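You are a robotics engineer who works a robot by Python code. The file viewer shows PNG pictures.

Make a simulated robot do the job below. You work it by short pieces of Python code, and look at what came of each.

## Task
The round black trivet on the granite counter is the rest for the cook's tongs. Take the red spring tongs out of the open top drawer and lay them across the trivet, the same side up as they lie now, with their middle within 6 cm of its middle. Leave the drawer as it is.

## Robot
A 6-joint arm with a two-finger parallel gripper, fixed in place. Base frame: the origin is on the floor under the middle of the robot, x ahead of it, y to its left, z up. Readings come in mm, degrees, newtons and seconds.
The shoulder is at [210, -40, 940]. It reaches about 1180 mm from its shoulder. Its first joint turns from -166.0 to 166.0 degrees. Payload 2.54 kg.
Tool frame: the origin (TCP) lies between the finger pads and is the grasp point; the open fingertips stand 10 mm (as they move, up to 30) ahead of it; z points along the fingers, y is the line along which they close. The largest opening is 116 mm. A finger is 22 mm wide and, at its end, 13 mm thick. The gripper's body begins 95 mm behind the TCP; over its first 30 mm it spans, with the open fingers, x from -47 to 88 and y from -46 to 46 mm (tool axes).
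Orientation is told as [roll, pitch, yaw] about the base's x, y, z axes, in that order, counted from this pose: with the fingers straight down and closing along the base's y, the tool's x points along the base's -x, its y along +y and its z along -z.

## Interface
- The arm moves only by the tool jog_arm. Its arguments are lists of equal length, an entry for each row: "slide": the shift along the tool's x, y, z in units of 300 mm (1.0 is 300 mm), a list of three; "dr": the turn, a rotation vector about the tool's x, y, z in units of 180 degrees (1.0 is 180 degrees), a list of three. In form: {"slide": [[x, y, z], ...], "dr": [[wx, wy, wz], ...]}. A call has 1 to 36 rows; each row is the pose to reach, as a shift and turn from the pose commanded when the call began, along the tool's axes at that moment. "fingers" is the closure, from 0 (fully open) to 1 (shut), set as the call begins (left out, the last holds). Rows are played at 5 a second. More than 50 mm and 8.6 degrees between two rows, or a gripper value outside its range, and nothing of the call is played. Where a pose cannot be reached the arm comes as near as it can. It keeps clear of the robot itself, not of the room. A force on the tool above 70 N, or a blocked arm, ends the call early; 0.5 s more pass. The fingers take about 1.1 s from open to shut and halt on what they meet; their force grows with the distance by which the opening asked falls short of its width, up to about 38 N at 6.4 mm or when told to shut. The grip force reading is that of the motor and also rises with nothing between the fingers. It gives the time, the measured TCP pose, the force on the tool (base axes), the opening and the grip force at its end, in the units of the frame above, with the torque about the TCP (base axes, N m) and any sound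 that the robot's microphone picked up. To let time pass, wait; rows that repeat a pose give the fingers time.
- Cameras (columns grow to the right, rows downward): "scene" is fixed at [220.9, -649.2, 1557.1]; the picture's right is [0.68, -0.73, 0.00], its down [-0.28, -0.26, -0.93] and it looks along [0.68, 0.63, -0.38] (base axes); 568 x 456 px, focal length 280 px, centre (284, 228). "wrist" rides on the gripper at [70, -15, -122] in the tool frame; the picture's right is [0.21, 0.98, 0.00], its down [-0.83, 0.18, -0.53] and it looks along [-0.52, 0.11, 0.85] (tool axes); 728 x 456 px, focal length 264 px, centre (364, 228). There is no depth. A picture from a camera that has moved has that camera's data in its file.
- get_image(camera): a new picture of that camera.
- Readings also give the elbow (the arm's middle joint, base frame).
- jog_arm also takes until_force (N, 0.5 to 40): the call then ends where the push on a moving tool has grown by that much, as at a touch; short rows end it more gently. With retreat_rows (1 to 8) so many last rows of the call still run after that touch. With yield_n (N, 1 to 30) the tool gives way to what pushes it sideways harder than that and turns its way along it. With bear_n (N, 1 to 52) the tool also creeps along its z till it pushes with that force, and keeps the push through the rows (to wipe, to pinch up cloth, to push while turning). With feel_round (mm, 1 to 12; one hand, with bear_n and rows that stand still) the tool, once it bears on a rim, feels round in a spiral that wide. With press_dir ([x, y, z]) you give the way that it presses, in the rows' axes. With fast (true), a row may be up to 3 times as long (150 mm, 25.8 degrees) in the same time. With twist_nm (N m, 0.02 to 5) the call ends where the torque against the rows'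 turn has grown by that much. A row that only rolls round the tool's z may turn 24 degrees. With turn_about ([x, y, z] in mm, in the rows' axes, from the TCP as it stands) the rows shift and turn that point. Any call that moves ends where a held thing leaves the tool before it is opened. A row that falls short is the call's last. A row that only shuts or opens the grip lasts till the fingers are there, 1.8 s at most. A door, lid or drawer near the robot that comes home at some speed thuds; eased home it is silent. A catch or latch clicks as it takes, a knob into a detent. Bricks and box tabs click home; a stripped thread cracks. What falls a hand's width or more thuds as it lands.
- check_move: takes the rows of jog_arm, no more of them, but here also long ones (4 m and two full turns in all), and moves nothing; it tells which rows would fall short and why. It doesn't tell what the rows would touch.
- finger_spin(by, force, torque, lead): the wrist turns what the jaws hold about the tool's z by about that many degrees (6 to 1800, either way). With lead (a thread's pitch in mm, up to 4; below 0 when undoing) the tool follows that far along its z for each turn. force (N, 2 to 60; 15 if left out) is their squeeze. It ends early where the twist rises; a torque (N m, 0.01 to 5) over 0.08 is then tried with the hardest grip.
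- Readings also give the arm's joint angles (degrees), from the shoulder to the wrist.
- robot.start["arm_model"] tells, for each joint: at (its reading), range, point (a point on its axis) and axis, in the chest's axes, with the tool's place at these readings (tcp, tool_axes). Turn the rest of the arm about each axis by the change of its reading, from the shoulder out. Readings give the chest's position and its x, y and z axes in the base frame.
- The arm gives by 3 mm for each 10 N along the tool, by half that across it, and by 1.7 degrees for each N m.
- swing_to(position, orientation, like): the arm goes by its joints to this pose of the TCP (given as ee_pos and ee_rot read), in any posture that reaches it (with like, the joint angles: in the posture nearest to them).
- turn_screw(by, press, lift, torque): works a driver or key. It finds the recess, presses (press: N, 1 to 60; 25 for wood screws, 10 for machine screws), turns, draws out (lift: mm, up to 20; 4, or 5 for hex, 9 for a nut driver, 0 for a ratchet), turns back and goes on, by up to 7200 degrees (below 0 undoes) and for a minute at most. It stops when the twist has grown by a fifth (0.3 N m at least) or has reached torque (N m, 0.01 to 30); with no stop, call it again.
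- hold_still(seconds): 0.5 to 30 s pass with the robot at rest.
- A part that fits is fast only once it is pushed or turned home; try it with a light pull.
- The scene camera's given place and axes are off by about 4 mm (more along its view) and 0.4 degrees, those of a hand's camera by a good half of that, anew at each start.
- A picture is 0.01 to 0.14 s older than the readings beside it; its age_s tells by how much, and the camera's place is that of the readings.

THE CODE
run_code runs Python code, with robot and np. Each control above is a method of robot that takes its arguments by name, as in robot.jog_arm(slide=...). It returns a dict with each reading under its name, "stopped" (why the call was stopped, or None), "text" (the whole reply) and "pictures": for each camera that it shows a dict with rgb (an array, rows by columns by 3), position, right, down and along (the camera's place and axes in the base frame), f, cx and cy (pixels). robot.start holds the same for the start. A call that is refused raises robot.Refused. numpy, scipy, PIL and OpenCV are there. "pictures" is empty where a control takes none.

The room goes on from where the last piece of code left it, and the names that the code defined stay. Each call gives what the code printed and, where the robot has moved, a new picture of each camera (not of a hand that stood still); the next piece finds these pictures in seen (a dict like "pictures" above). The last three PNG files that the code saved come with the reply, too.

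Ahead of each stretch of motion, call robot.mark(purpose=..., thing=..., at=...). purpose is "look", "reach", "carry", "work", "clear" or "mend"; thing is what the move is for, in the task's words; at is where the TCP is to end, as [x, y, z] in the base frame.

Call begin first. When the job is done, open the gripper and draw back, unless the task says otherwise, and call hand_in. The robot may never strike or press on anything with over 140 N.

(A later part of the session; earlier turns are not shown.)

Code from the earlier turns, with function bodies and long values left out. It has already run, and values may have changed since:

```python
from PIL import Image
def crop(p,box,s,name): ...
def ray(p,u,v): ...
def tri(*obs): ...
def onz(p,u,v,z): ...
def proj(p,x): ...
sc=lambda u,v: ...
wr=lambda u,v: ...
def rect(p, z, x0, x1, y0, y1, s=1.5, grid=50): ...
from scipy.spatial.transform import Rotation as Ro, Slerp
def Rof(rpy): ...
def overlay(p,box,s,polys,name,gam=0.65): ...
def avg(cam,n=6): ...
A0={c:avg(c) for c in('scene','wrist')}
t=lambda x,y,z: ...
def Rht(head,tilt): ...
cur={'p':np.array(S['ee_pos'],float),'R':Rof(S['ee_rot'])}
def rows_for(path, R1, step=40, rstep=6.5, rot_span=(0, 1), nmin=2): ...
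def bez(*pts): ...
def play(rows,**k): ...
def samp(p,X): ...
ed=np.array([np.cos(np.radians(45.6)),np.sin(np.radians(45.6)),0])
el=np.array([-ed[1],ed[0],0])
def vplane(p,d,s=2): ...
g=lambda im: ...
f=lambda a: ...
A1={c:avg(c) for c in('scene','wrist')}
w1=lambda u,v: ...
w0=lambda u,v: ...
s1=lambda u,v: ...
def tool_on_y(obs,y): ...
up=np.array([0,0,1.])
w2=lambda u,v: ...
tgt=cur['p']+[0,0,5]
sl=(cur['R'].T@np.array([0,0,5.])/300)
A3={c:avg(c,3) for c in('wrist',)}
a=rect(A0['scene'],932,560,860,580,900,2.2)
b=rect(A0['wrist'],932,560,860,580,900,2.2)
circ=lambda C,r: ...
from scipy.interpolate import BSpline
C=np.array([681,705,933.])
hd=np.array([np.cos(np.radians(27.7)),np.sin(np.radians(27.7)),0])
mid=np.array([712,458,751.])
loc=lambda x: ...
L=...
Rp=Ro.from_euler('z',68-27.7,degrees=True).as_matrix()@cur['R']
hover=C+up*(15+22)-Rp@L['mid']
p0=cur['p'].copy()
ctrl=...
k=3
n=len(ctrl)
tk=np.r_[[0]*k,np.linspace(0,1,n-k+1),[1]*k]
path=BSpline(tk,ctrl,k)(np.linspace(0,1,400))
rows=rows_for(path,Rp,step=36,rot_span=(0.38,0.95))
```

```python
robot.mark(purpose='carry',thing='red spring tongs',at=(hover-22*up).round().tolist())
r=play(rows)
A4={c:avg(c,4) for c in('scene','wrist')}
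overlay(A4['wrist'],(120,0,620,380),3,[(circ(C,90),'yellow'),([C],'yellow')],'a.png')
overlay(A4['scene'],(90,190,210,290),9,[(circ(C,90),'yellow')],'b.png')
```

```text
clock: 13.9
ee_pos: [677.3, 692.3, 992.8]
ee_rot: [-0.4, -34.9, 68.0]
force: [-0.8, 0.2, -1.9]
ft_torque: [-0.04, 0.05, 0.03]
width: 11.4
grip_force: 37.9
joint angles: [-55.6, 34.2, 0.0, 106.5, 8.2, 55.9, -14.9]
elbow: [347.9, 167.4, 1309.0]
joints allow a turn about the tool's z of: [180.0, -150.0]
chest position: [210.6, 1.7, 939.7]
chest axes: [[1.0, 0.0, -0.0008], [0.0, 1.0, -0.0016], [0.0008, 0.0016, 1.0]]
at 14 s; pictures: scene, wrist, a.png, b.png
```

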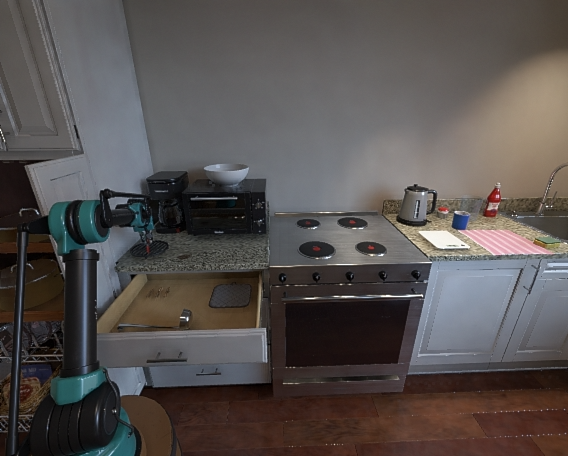

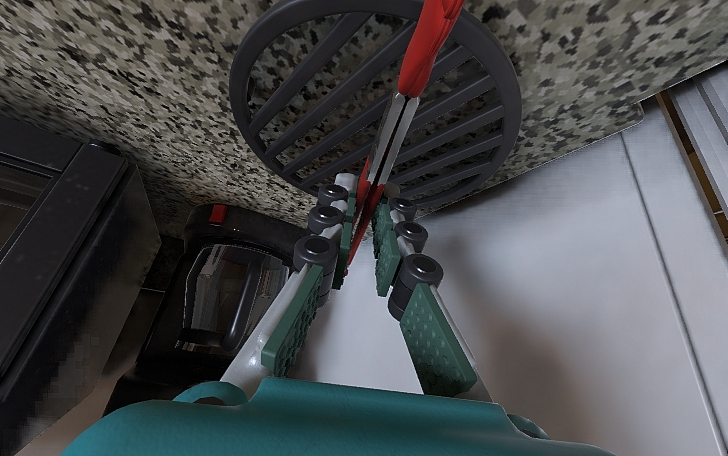

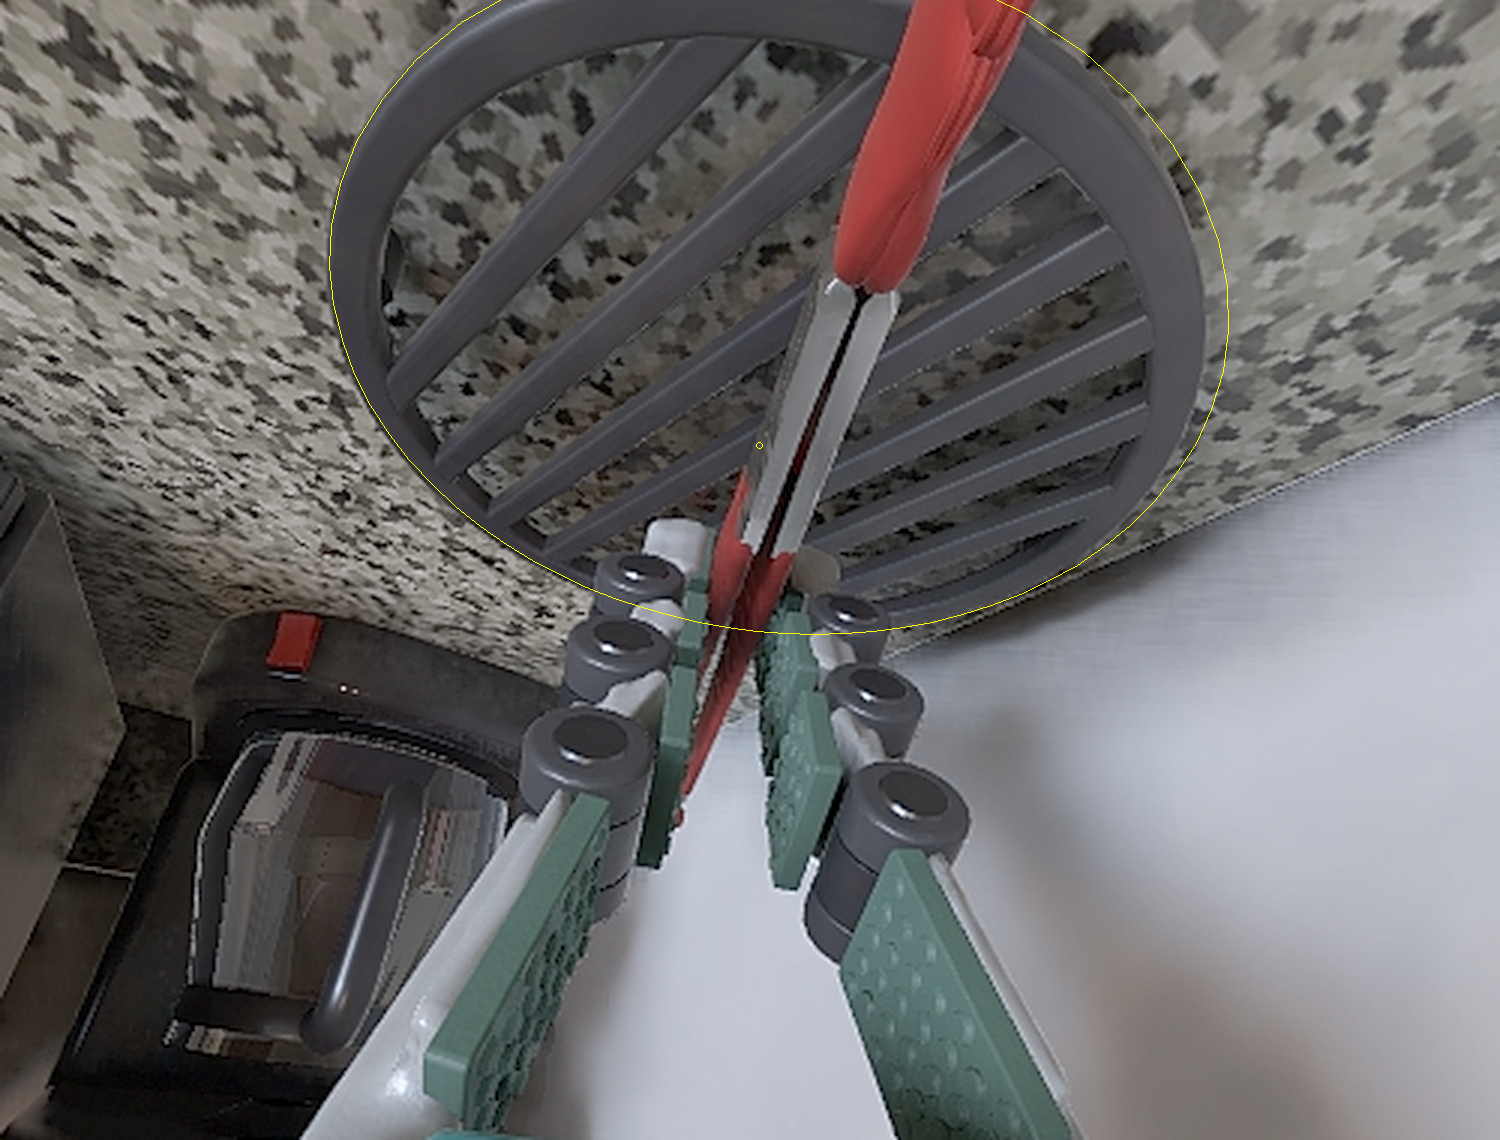

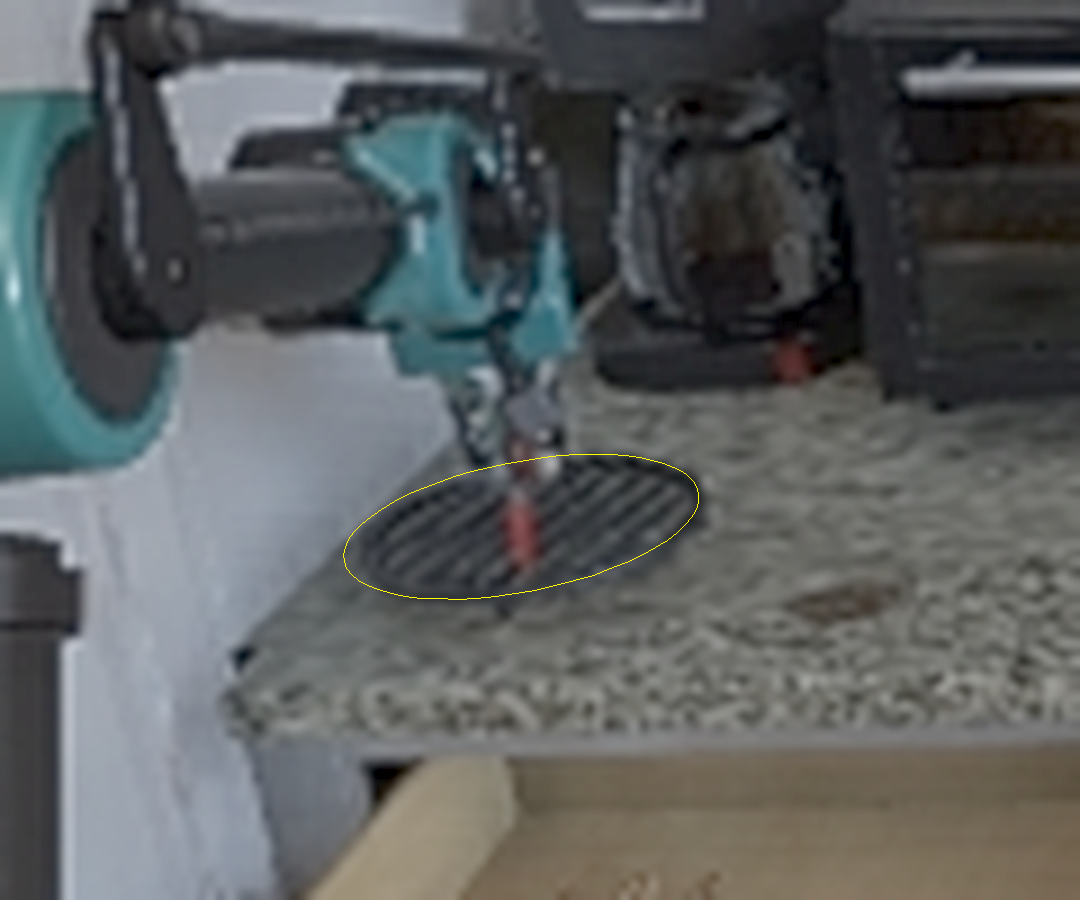

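```python
robot.mark(purpose='carry',thing='red spring tongs',at=[677,692,965])
dz=[4,9,14,18,21,23.5,26,28,30,32,34]
r=play(dict(slide=[(cur['R'].T@np.array([0,0,-z])/300).tolist() for z in dz],dr=[[0,0,0]]*len(dz)),until_force=2.5)
print(r['stopped'])
A5={c:avg(c,3) for c in('wrist',)}
overlay(A5['wrist'],(120,0,620,380),3,[],'a.png')
```

```text
clock: 16.4
ee_pos: [675.3, 693.2, 962.9]
ee_rot: [-0.4, -34.9, 68.0]
force: [-0.5, 0.1, -1.9]
ft_torque: [-0.01, -0.01, -0.05]
width: 11.4
grip_force: 37.8
joint angles: [-55.7, 35.4, 0.0, 110.2, 8.1, 55.9, -14.8]
elbow: [353.2, 170.8, 1302.3]
joints allow a turn about the tool's z of: [180.0, -150.0]
chest position: [210.6, 1.7, 939.7]
chest axes: [[1.0, 0.0, -0.0008], [0.0, 1.0, -0.0016], [0.0008, 0.0016, 1.0]]
stopped in row 10: the force on the tool changed by as much as was asked; the commanded pose now lies on the row's line, as far along as the tool got
stopped in row 10: the force on the tool changed by as much as was asked; the commanded pose now lies on the row's line, as far along as the tool got
at 16 s; pictures: scene, wrist, a.png
```

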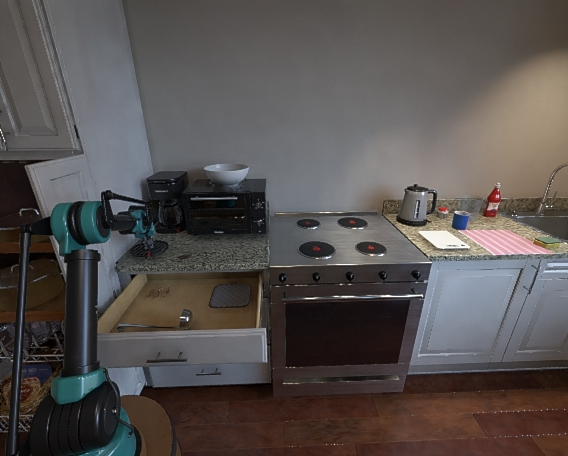

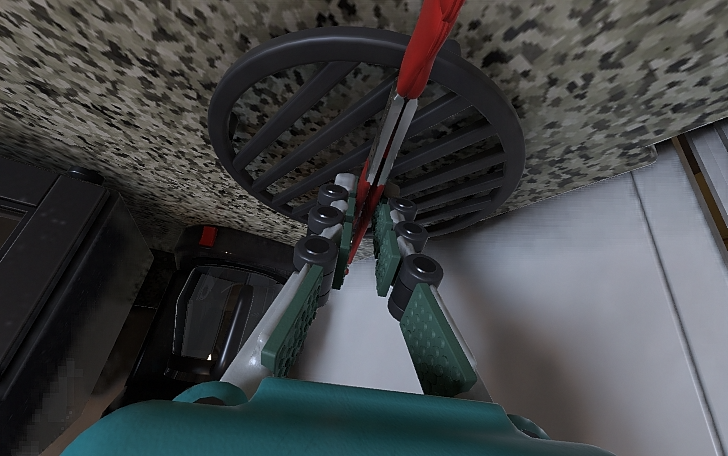

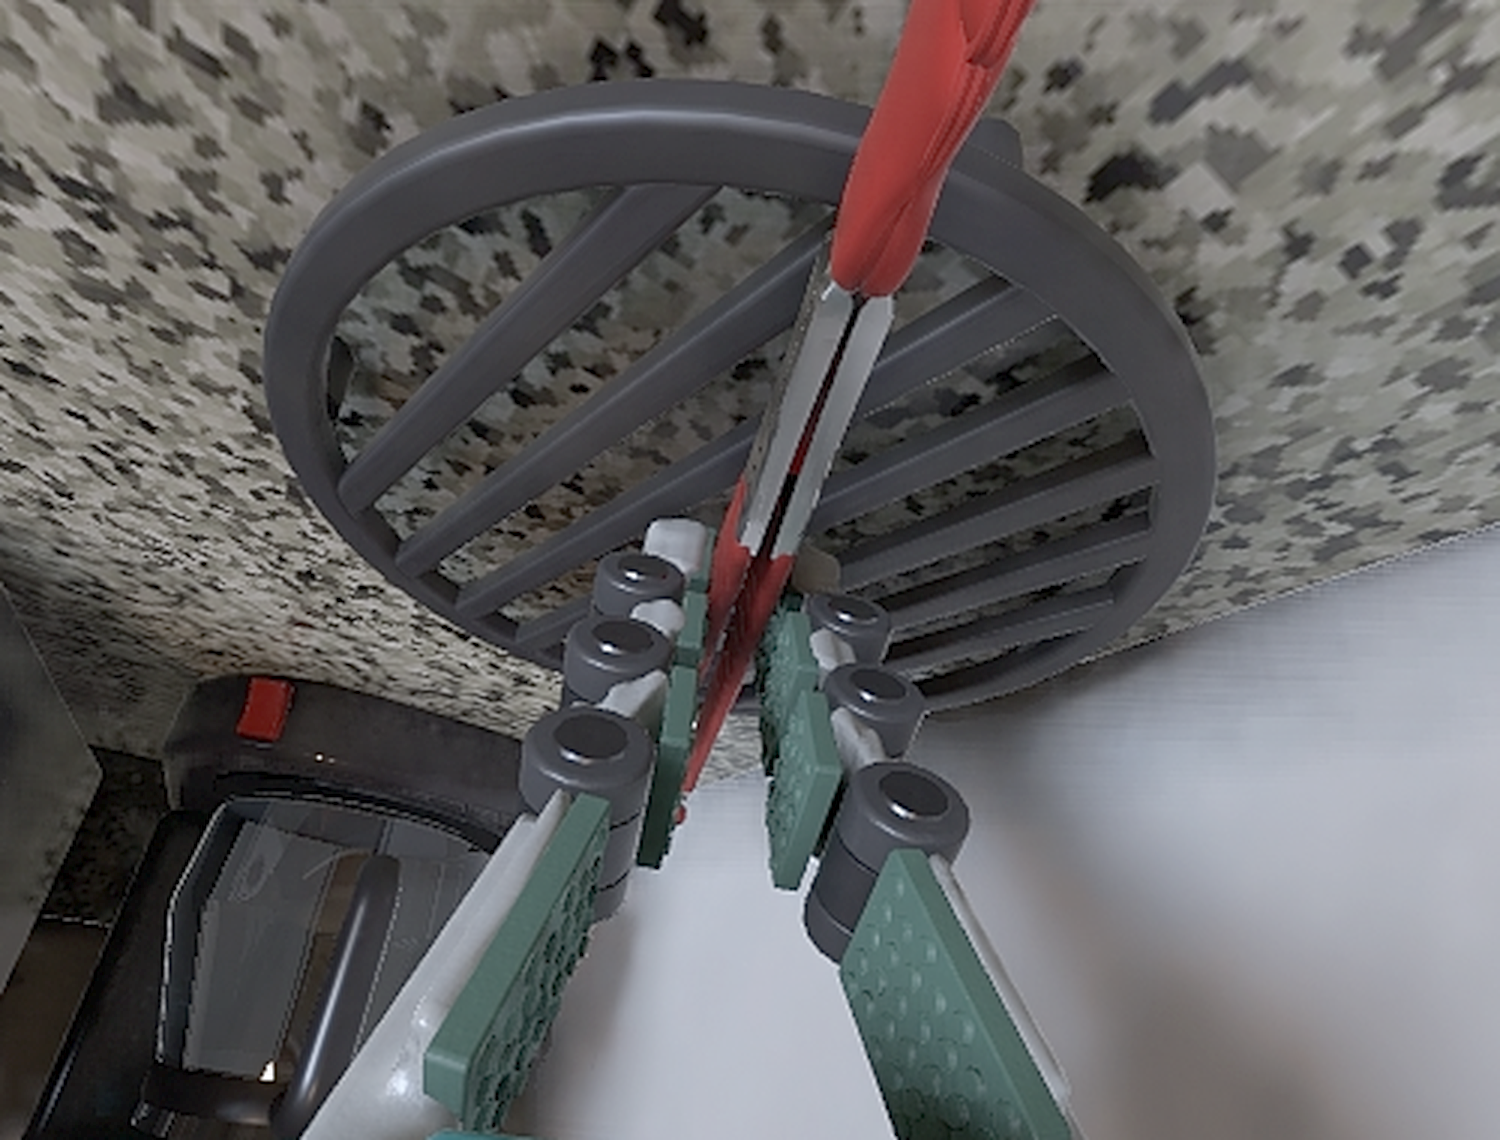

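```python
w4=lambda u,v:(A4['wrist'],120+u/3,v/3);w5=lambda u,v:(A5['wrist'],120+u/3,v/3)
for a,b in(((759,40),(725,187)),((390,382),(341,486)),((438,458),(400,548)),((1148,318),(1153,438)),((1108,226),(1113,364)),((1146,403),(1155,510))):
    print(tri(w4(*a),w5(*b)))
for uv,y in(((712,524),-6),((672,520),-15)):
    q=tool_on_y(w5(*uv),y);print(q,cur['p']+cur['R']@q)
print(cur['p']+cur['R']@np.array([14,0,29.]))
```

```text
(array([665.7, 625.5, 936.2]), [0.6, 0.6])
(array([763.2, 683.7, 928.9]), [0.4, 0.4])
(array([774.1, 718. , 921.3]), [0.4, 0.4])
(array([604.1, 688.8, 920.4]), [0.0, 0.0])
(array([617.3, 660. , 931.9]), [0.1, 0.1])
(array([597. , 716.6, 915.3]), [0.5, 0.5])
[ 9.2 -6.  39.5] [686.74892781 704.78454637 925.2754025 ]
[ 34.5 -15.  -29.3] [672.11603013 645.82440836 967.27671713]
[677.40184165 697.86178953 931.10613298]
at 16 s; pictures: none, as the robot has not moved
```

```python
robot.mark(purpose='clear',thing='red spring tongs',at=(cur['p']+2*up).round().tolist())
sl=cur['R'].T@np.array([0,0,2.])/300
r=play(dict(slide=[(sl*.8).tolist(),sl.tolist()],dr=[[0,0,0]]*2),fingers=0.27)
```

```text
clock: 17.4
ee_pos: [675.3, 693.2, 966.8]
ee_rot: [-0.5, -35.0, 68.2]
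force: [-0.5, -0.3, -0.3]
ft_torque: [0.01, 0.0, 0.0]
width: 84.5
grip_force: 0.1
joint angles: [-55.7, 35.3, 0.0, 110.0, 8.0, 55.7, -14.8]
elbow: [353.2, 169.5, 1304.1]
joints allow a turn about the tool's z of: [180.0, -150.0]
chest position: [210.5, 1.6, 939.7]
chest axes: [[1.0, 0.0, -0.0008], [0.0, 1.0, -0.0015], [0.0008, 0.0015, 1.0]]
at 17 s; pictures: scene, wrist
```

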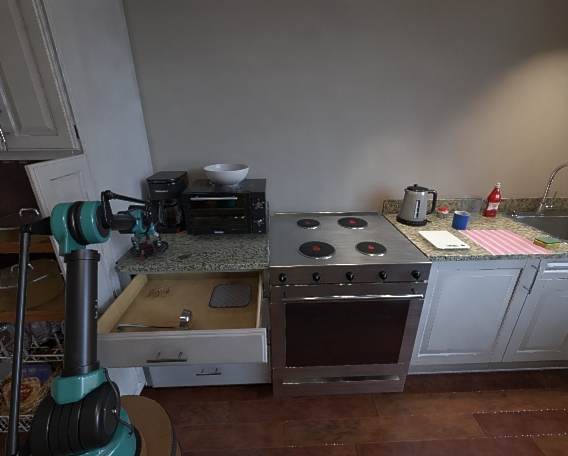

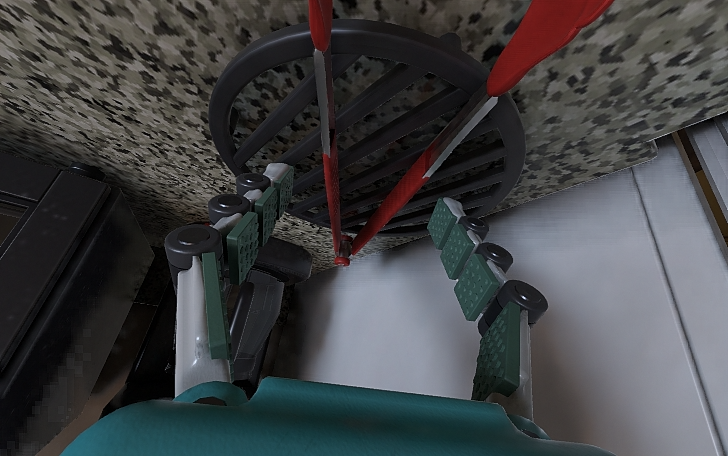

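```python
end=cur['p']-190*cur['R'][:,2]
rows=rows_for(bez(cur['p'],end),cur['R'],step=36)
c=robot.check_move(**rows)['text'];print(c)
if 'every row' in c:
    robot.mark(purpose='clear',thing='red spring tongs',at=end.round().tolist())
    r=play(rows,fingers=0.0)
    A6={c:avg(c,4) for c in('scene','wrist')}
    Image.fromarray(np.hstack([np.array(rect(A6['wrist'],z,540,840,530,880,2)) for z in(932,946)])).save('a.png')
    a=[np.array(Image.fromarray(A['scene']['rgb']).crop((90,210,280,370)).resize((760,640),Image.LANCZOS)) for A in(A0,A6)]
    Image.fromarray(np.hstack(a)).point(lambda t:int(255*(t/255)**.65)).save('b.png')
```

```text
every row is in reach
clock: 19.5
ee_pos: [635.6, 591.7, 1122.0]
ee_rot: [-0.4, -35.0, 68.0]
force: [-0.5, -0.6, 0.4]
ft_torque: [0.03, -0.01, 0.02]
width: 115.7
grip_force: 0.1
joint angles: [-53.6, 17.0, 0.0, 96.0, 9.4, 56.1, -17.3]
elbow: [286.7, 67.0, 1365.5]
joints allow a turn about the tool's z of: [190.0, -150.0]
chest position: [210.5, 1.2, 939.8]
chest axes: [[1.0, 0.0, -0.0007], [0.0, 1.0, -0.0011], [0.0007, 0.0011, 1.0]]
at 19 s; pictures: scene, wrist, a.png, b.png
```

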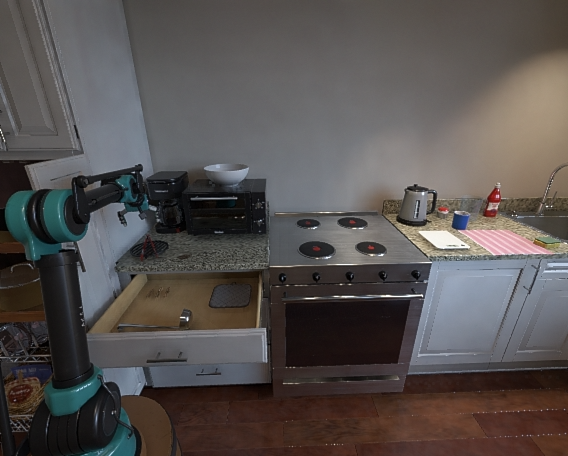

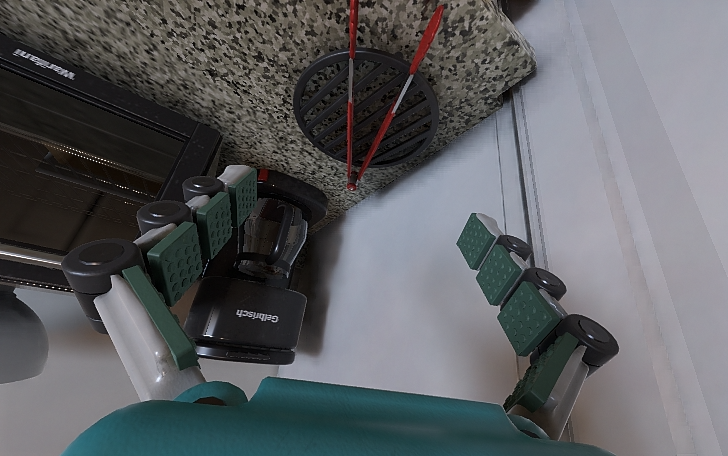

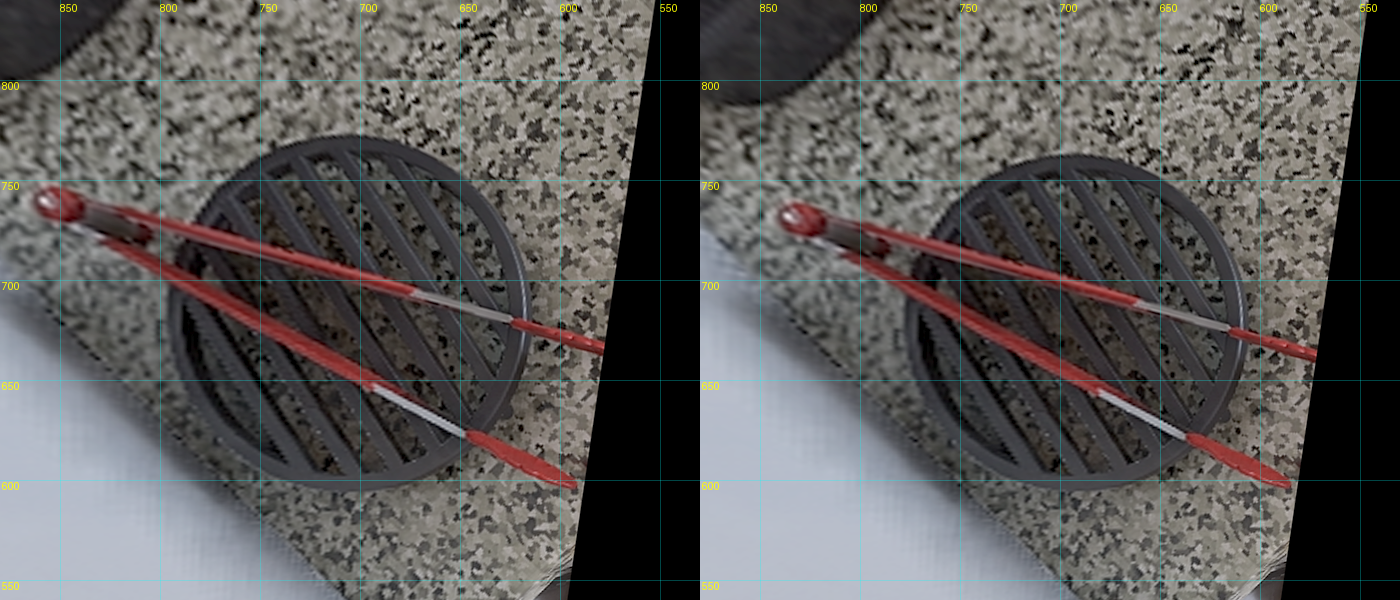

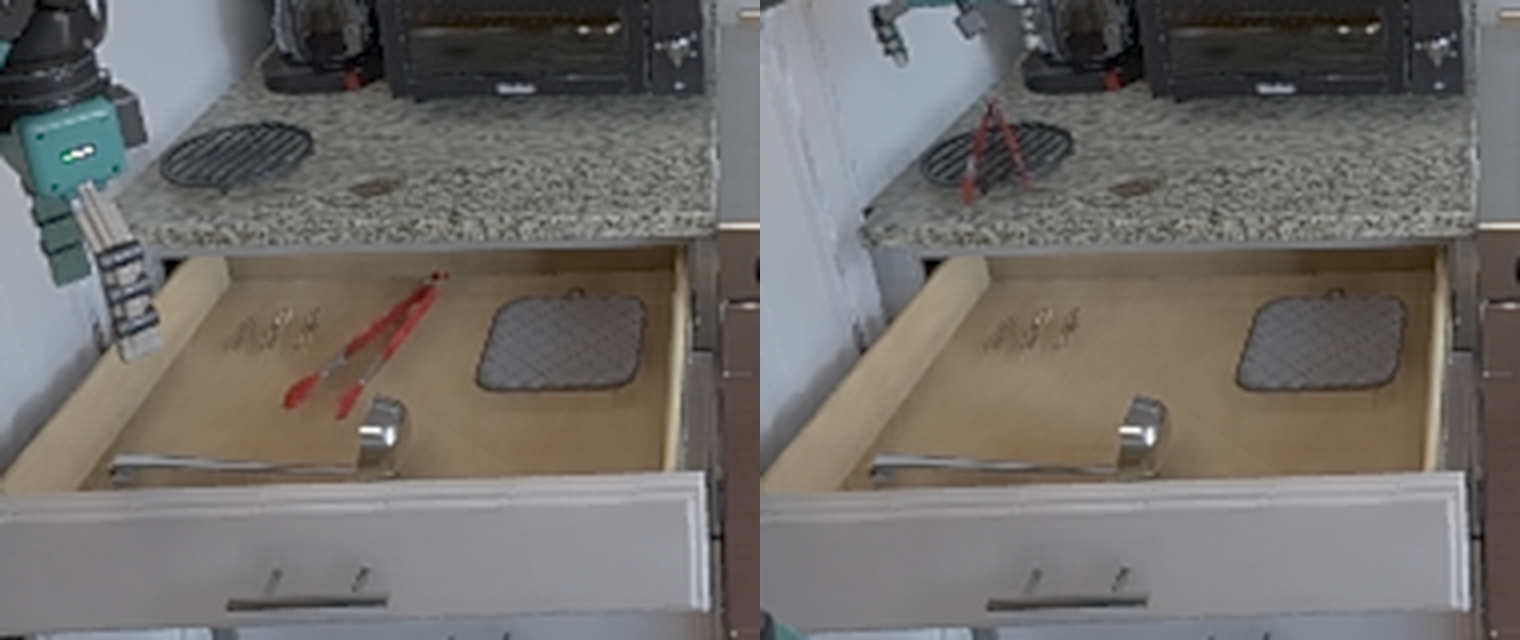

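Request:
hand_in()

```text
Handed in.
```

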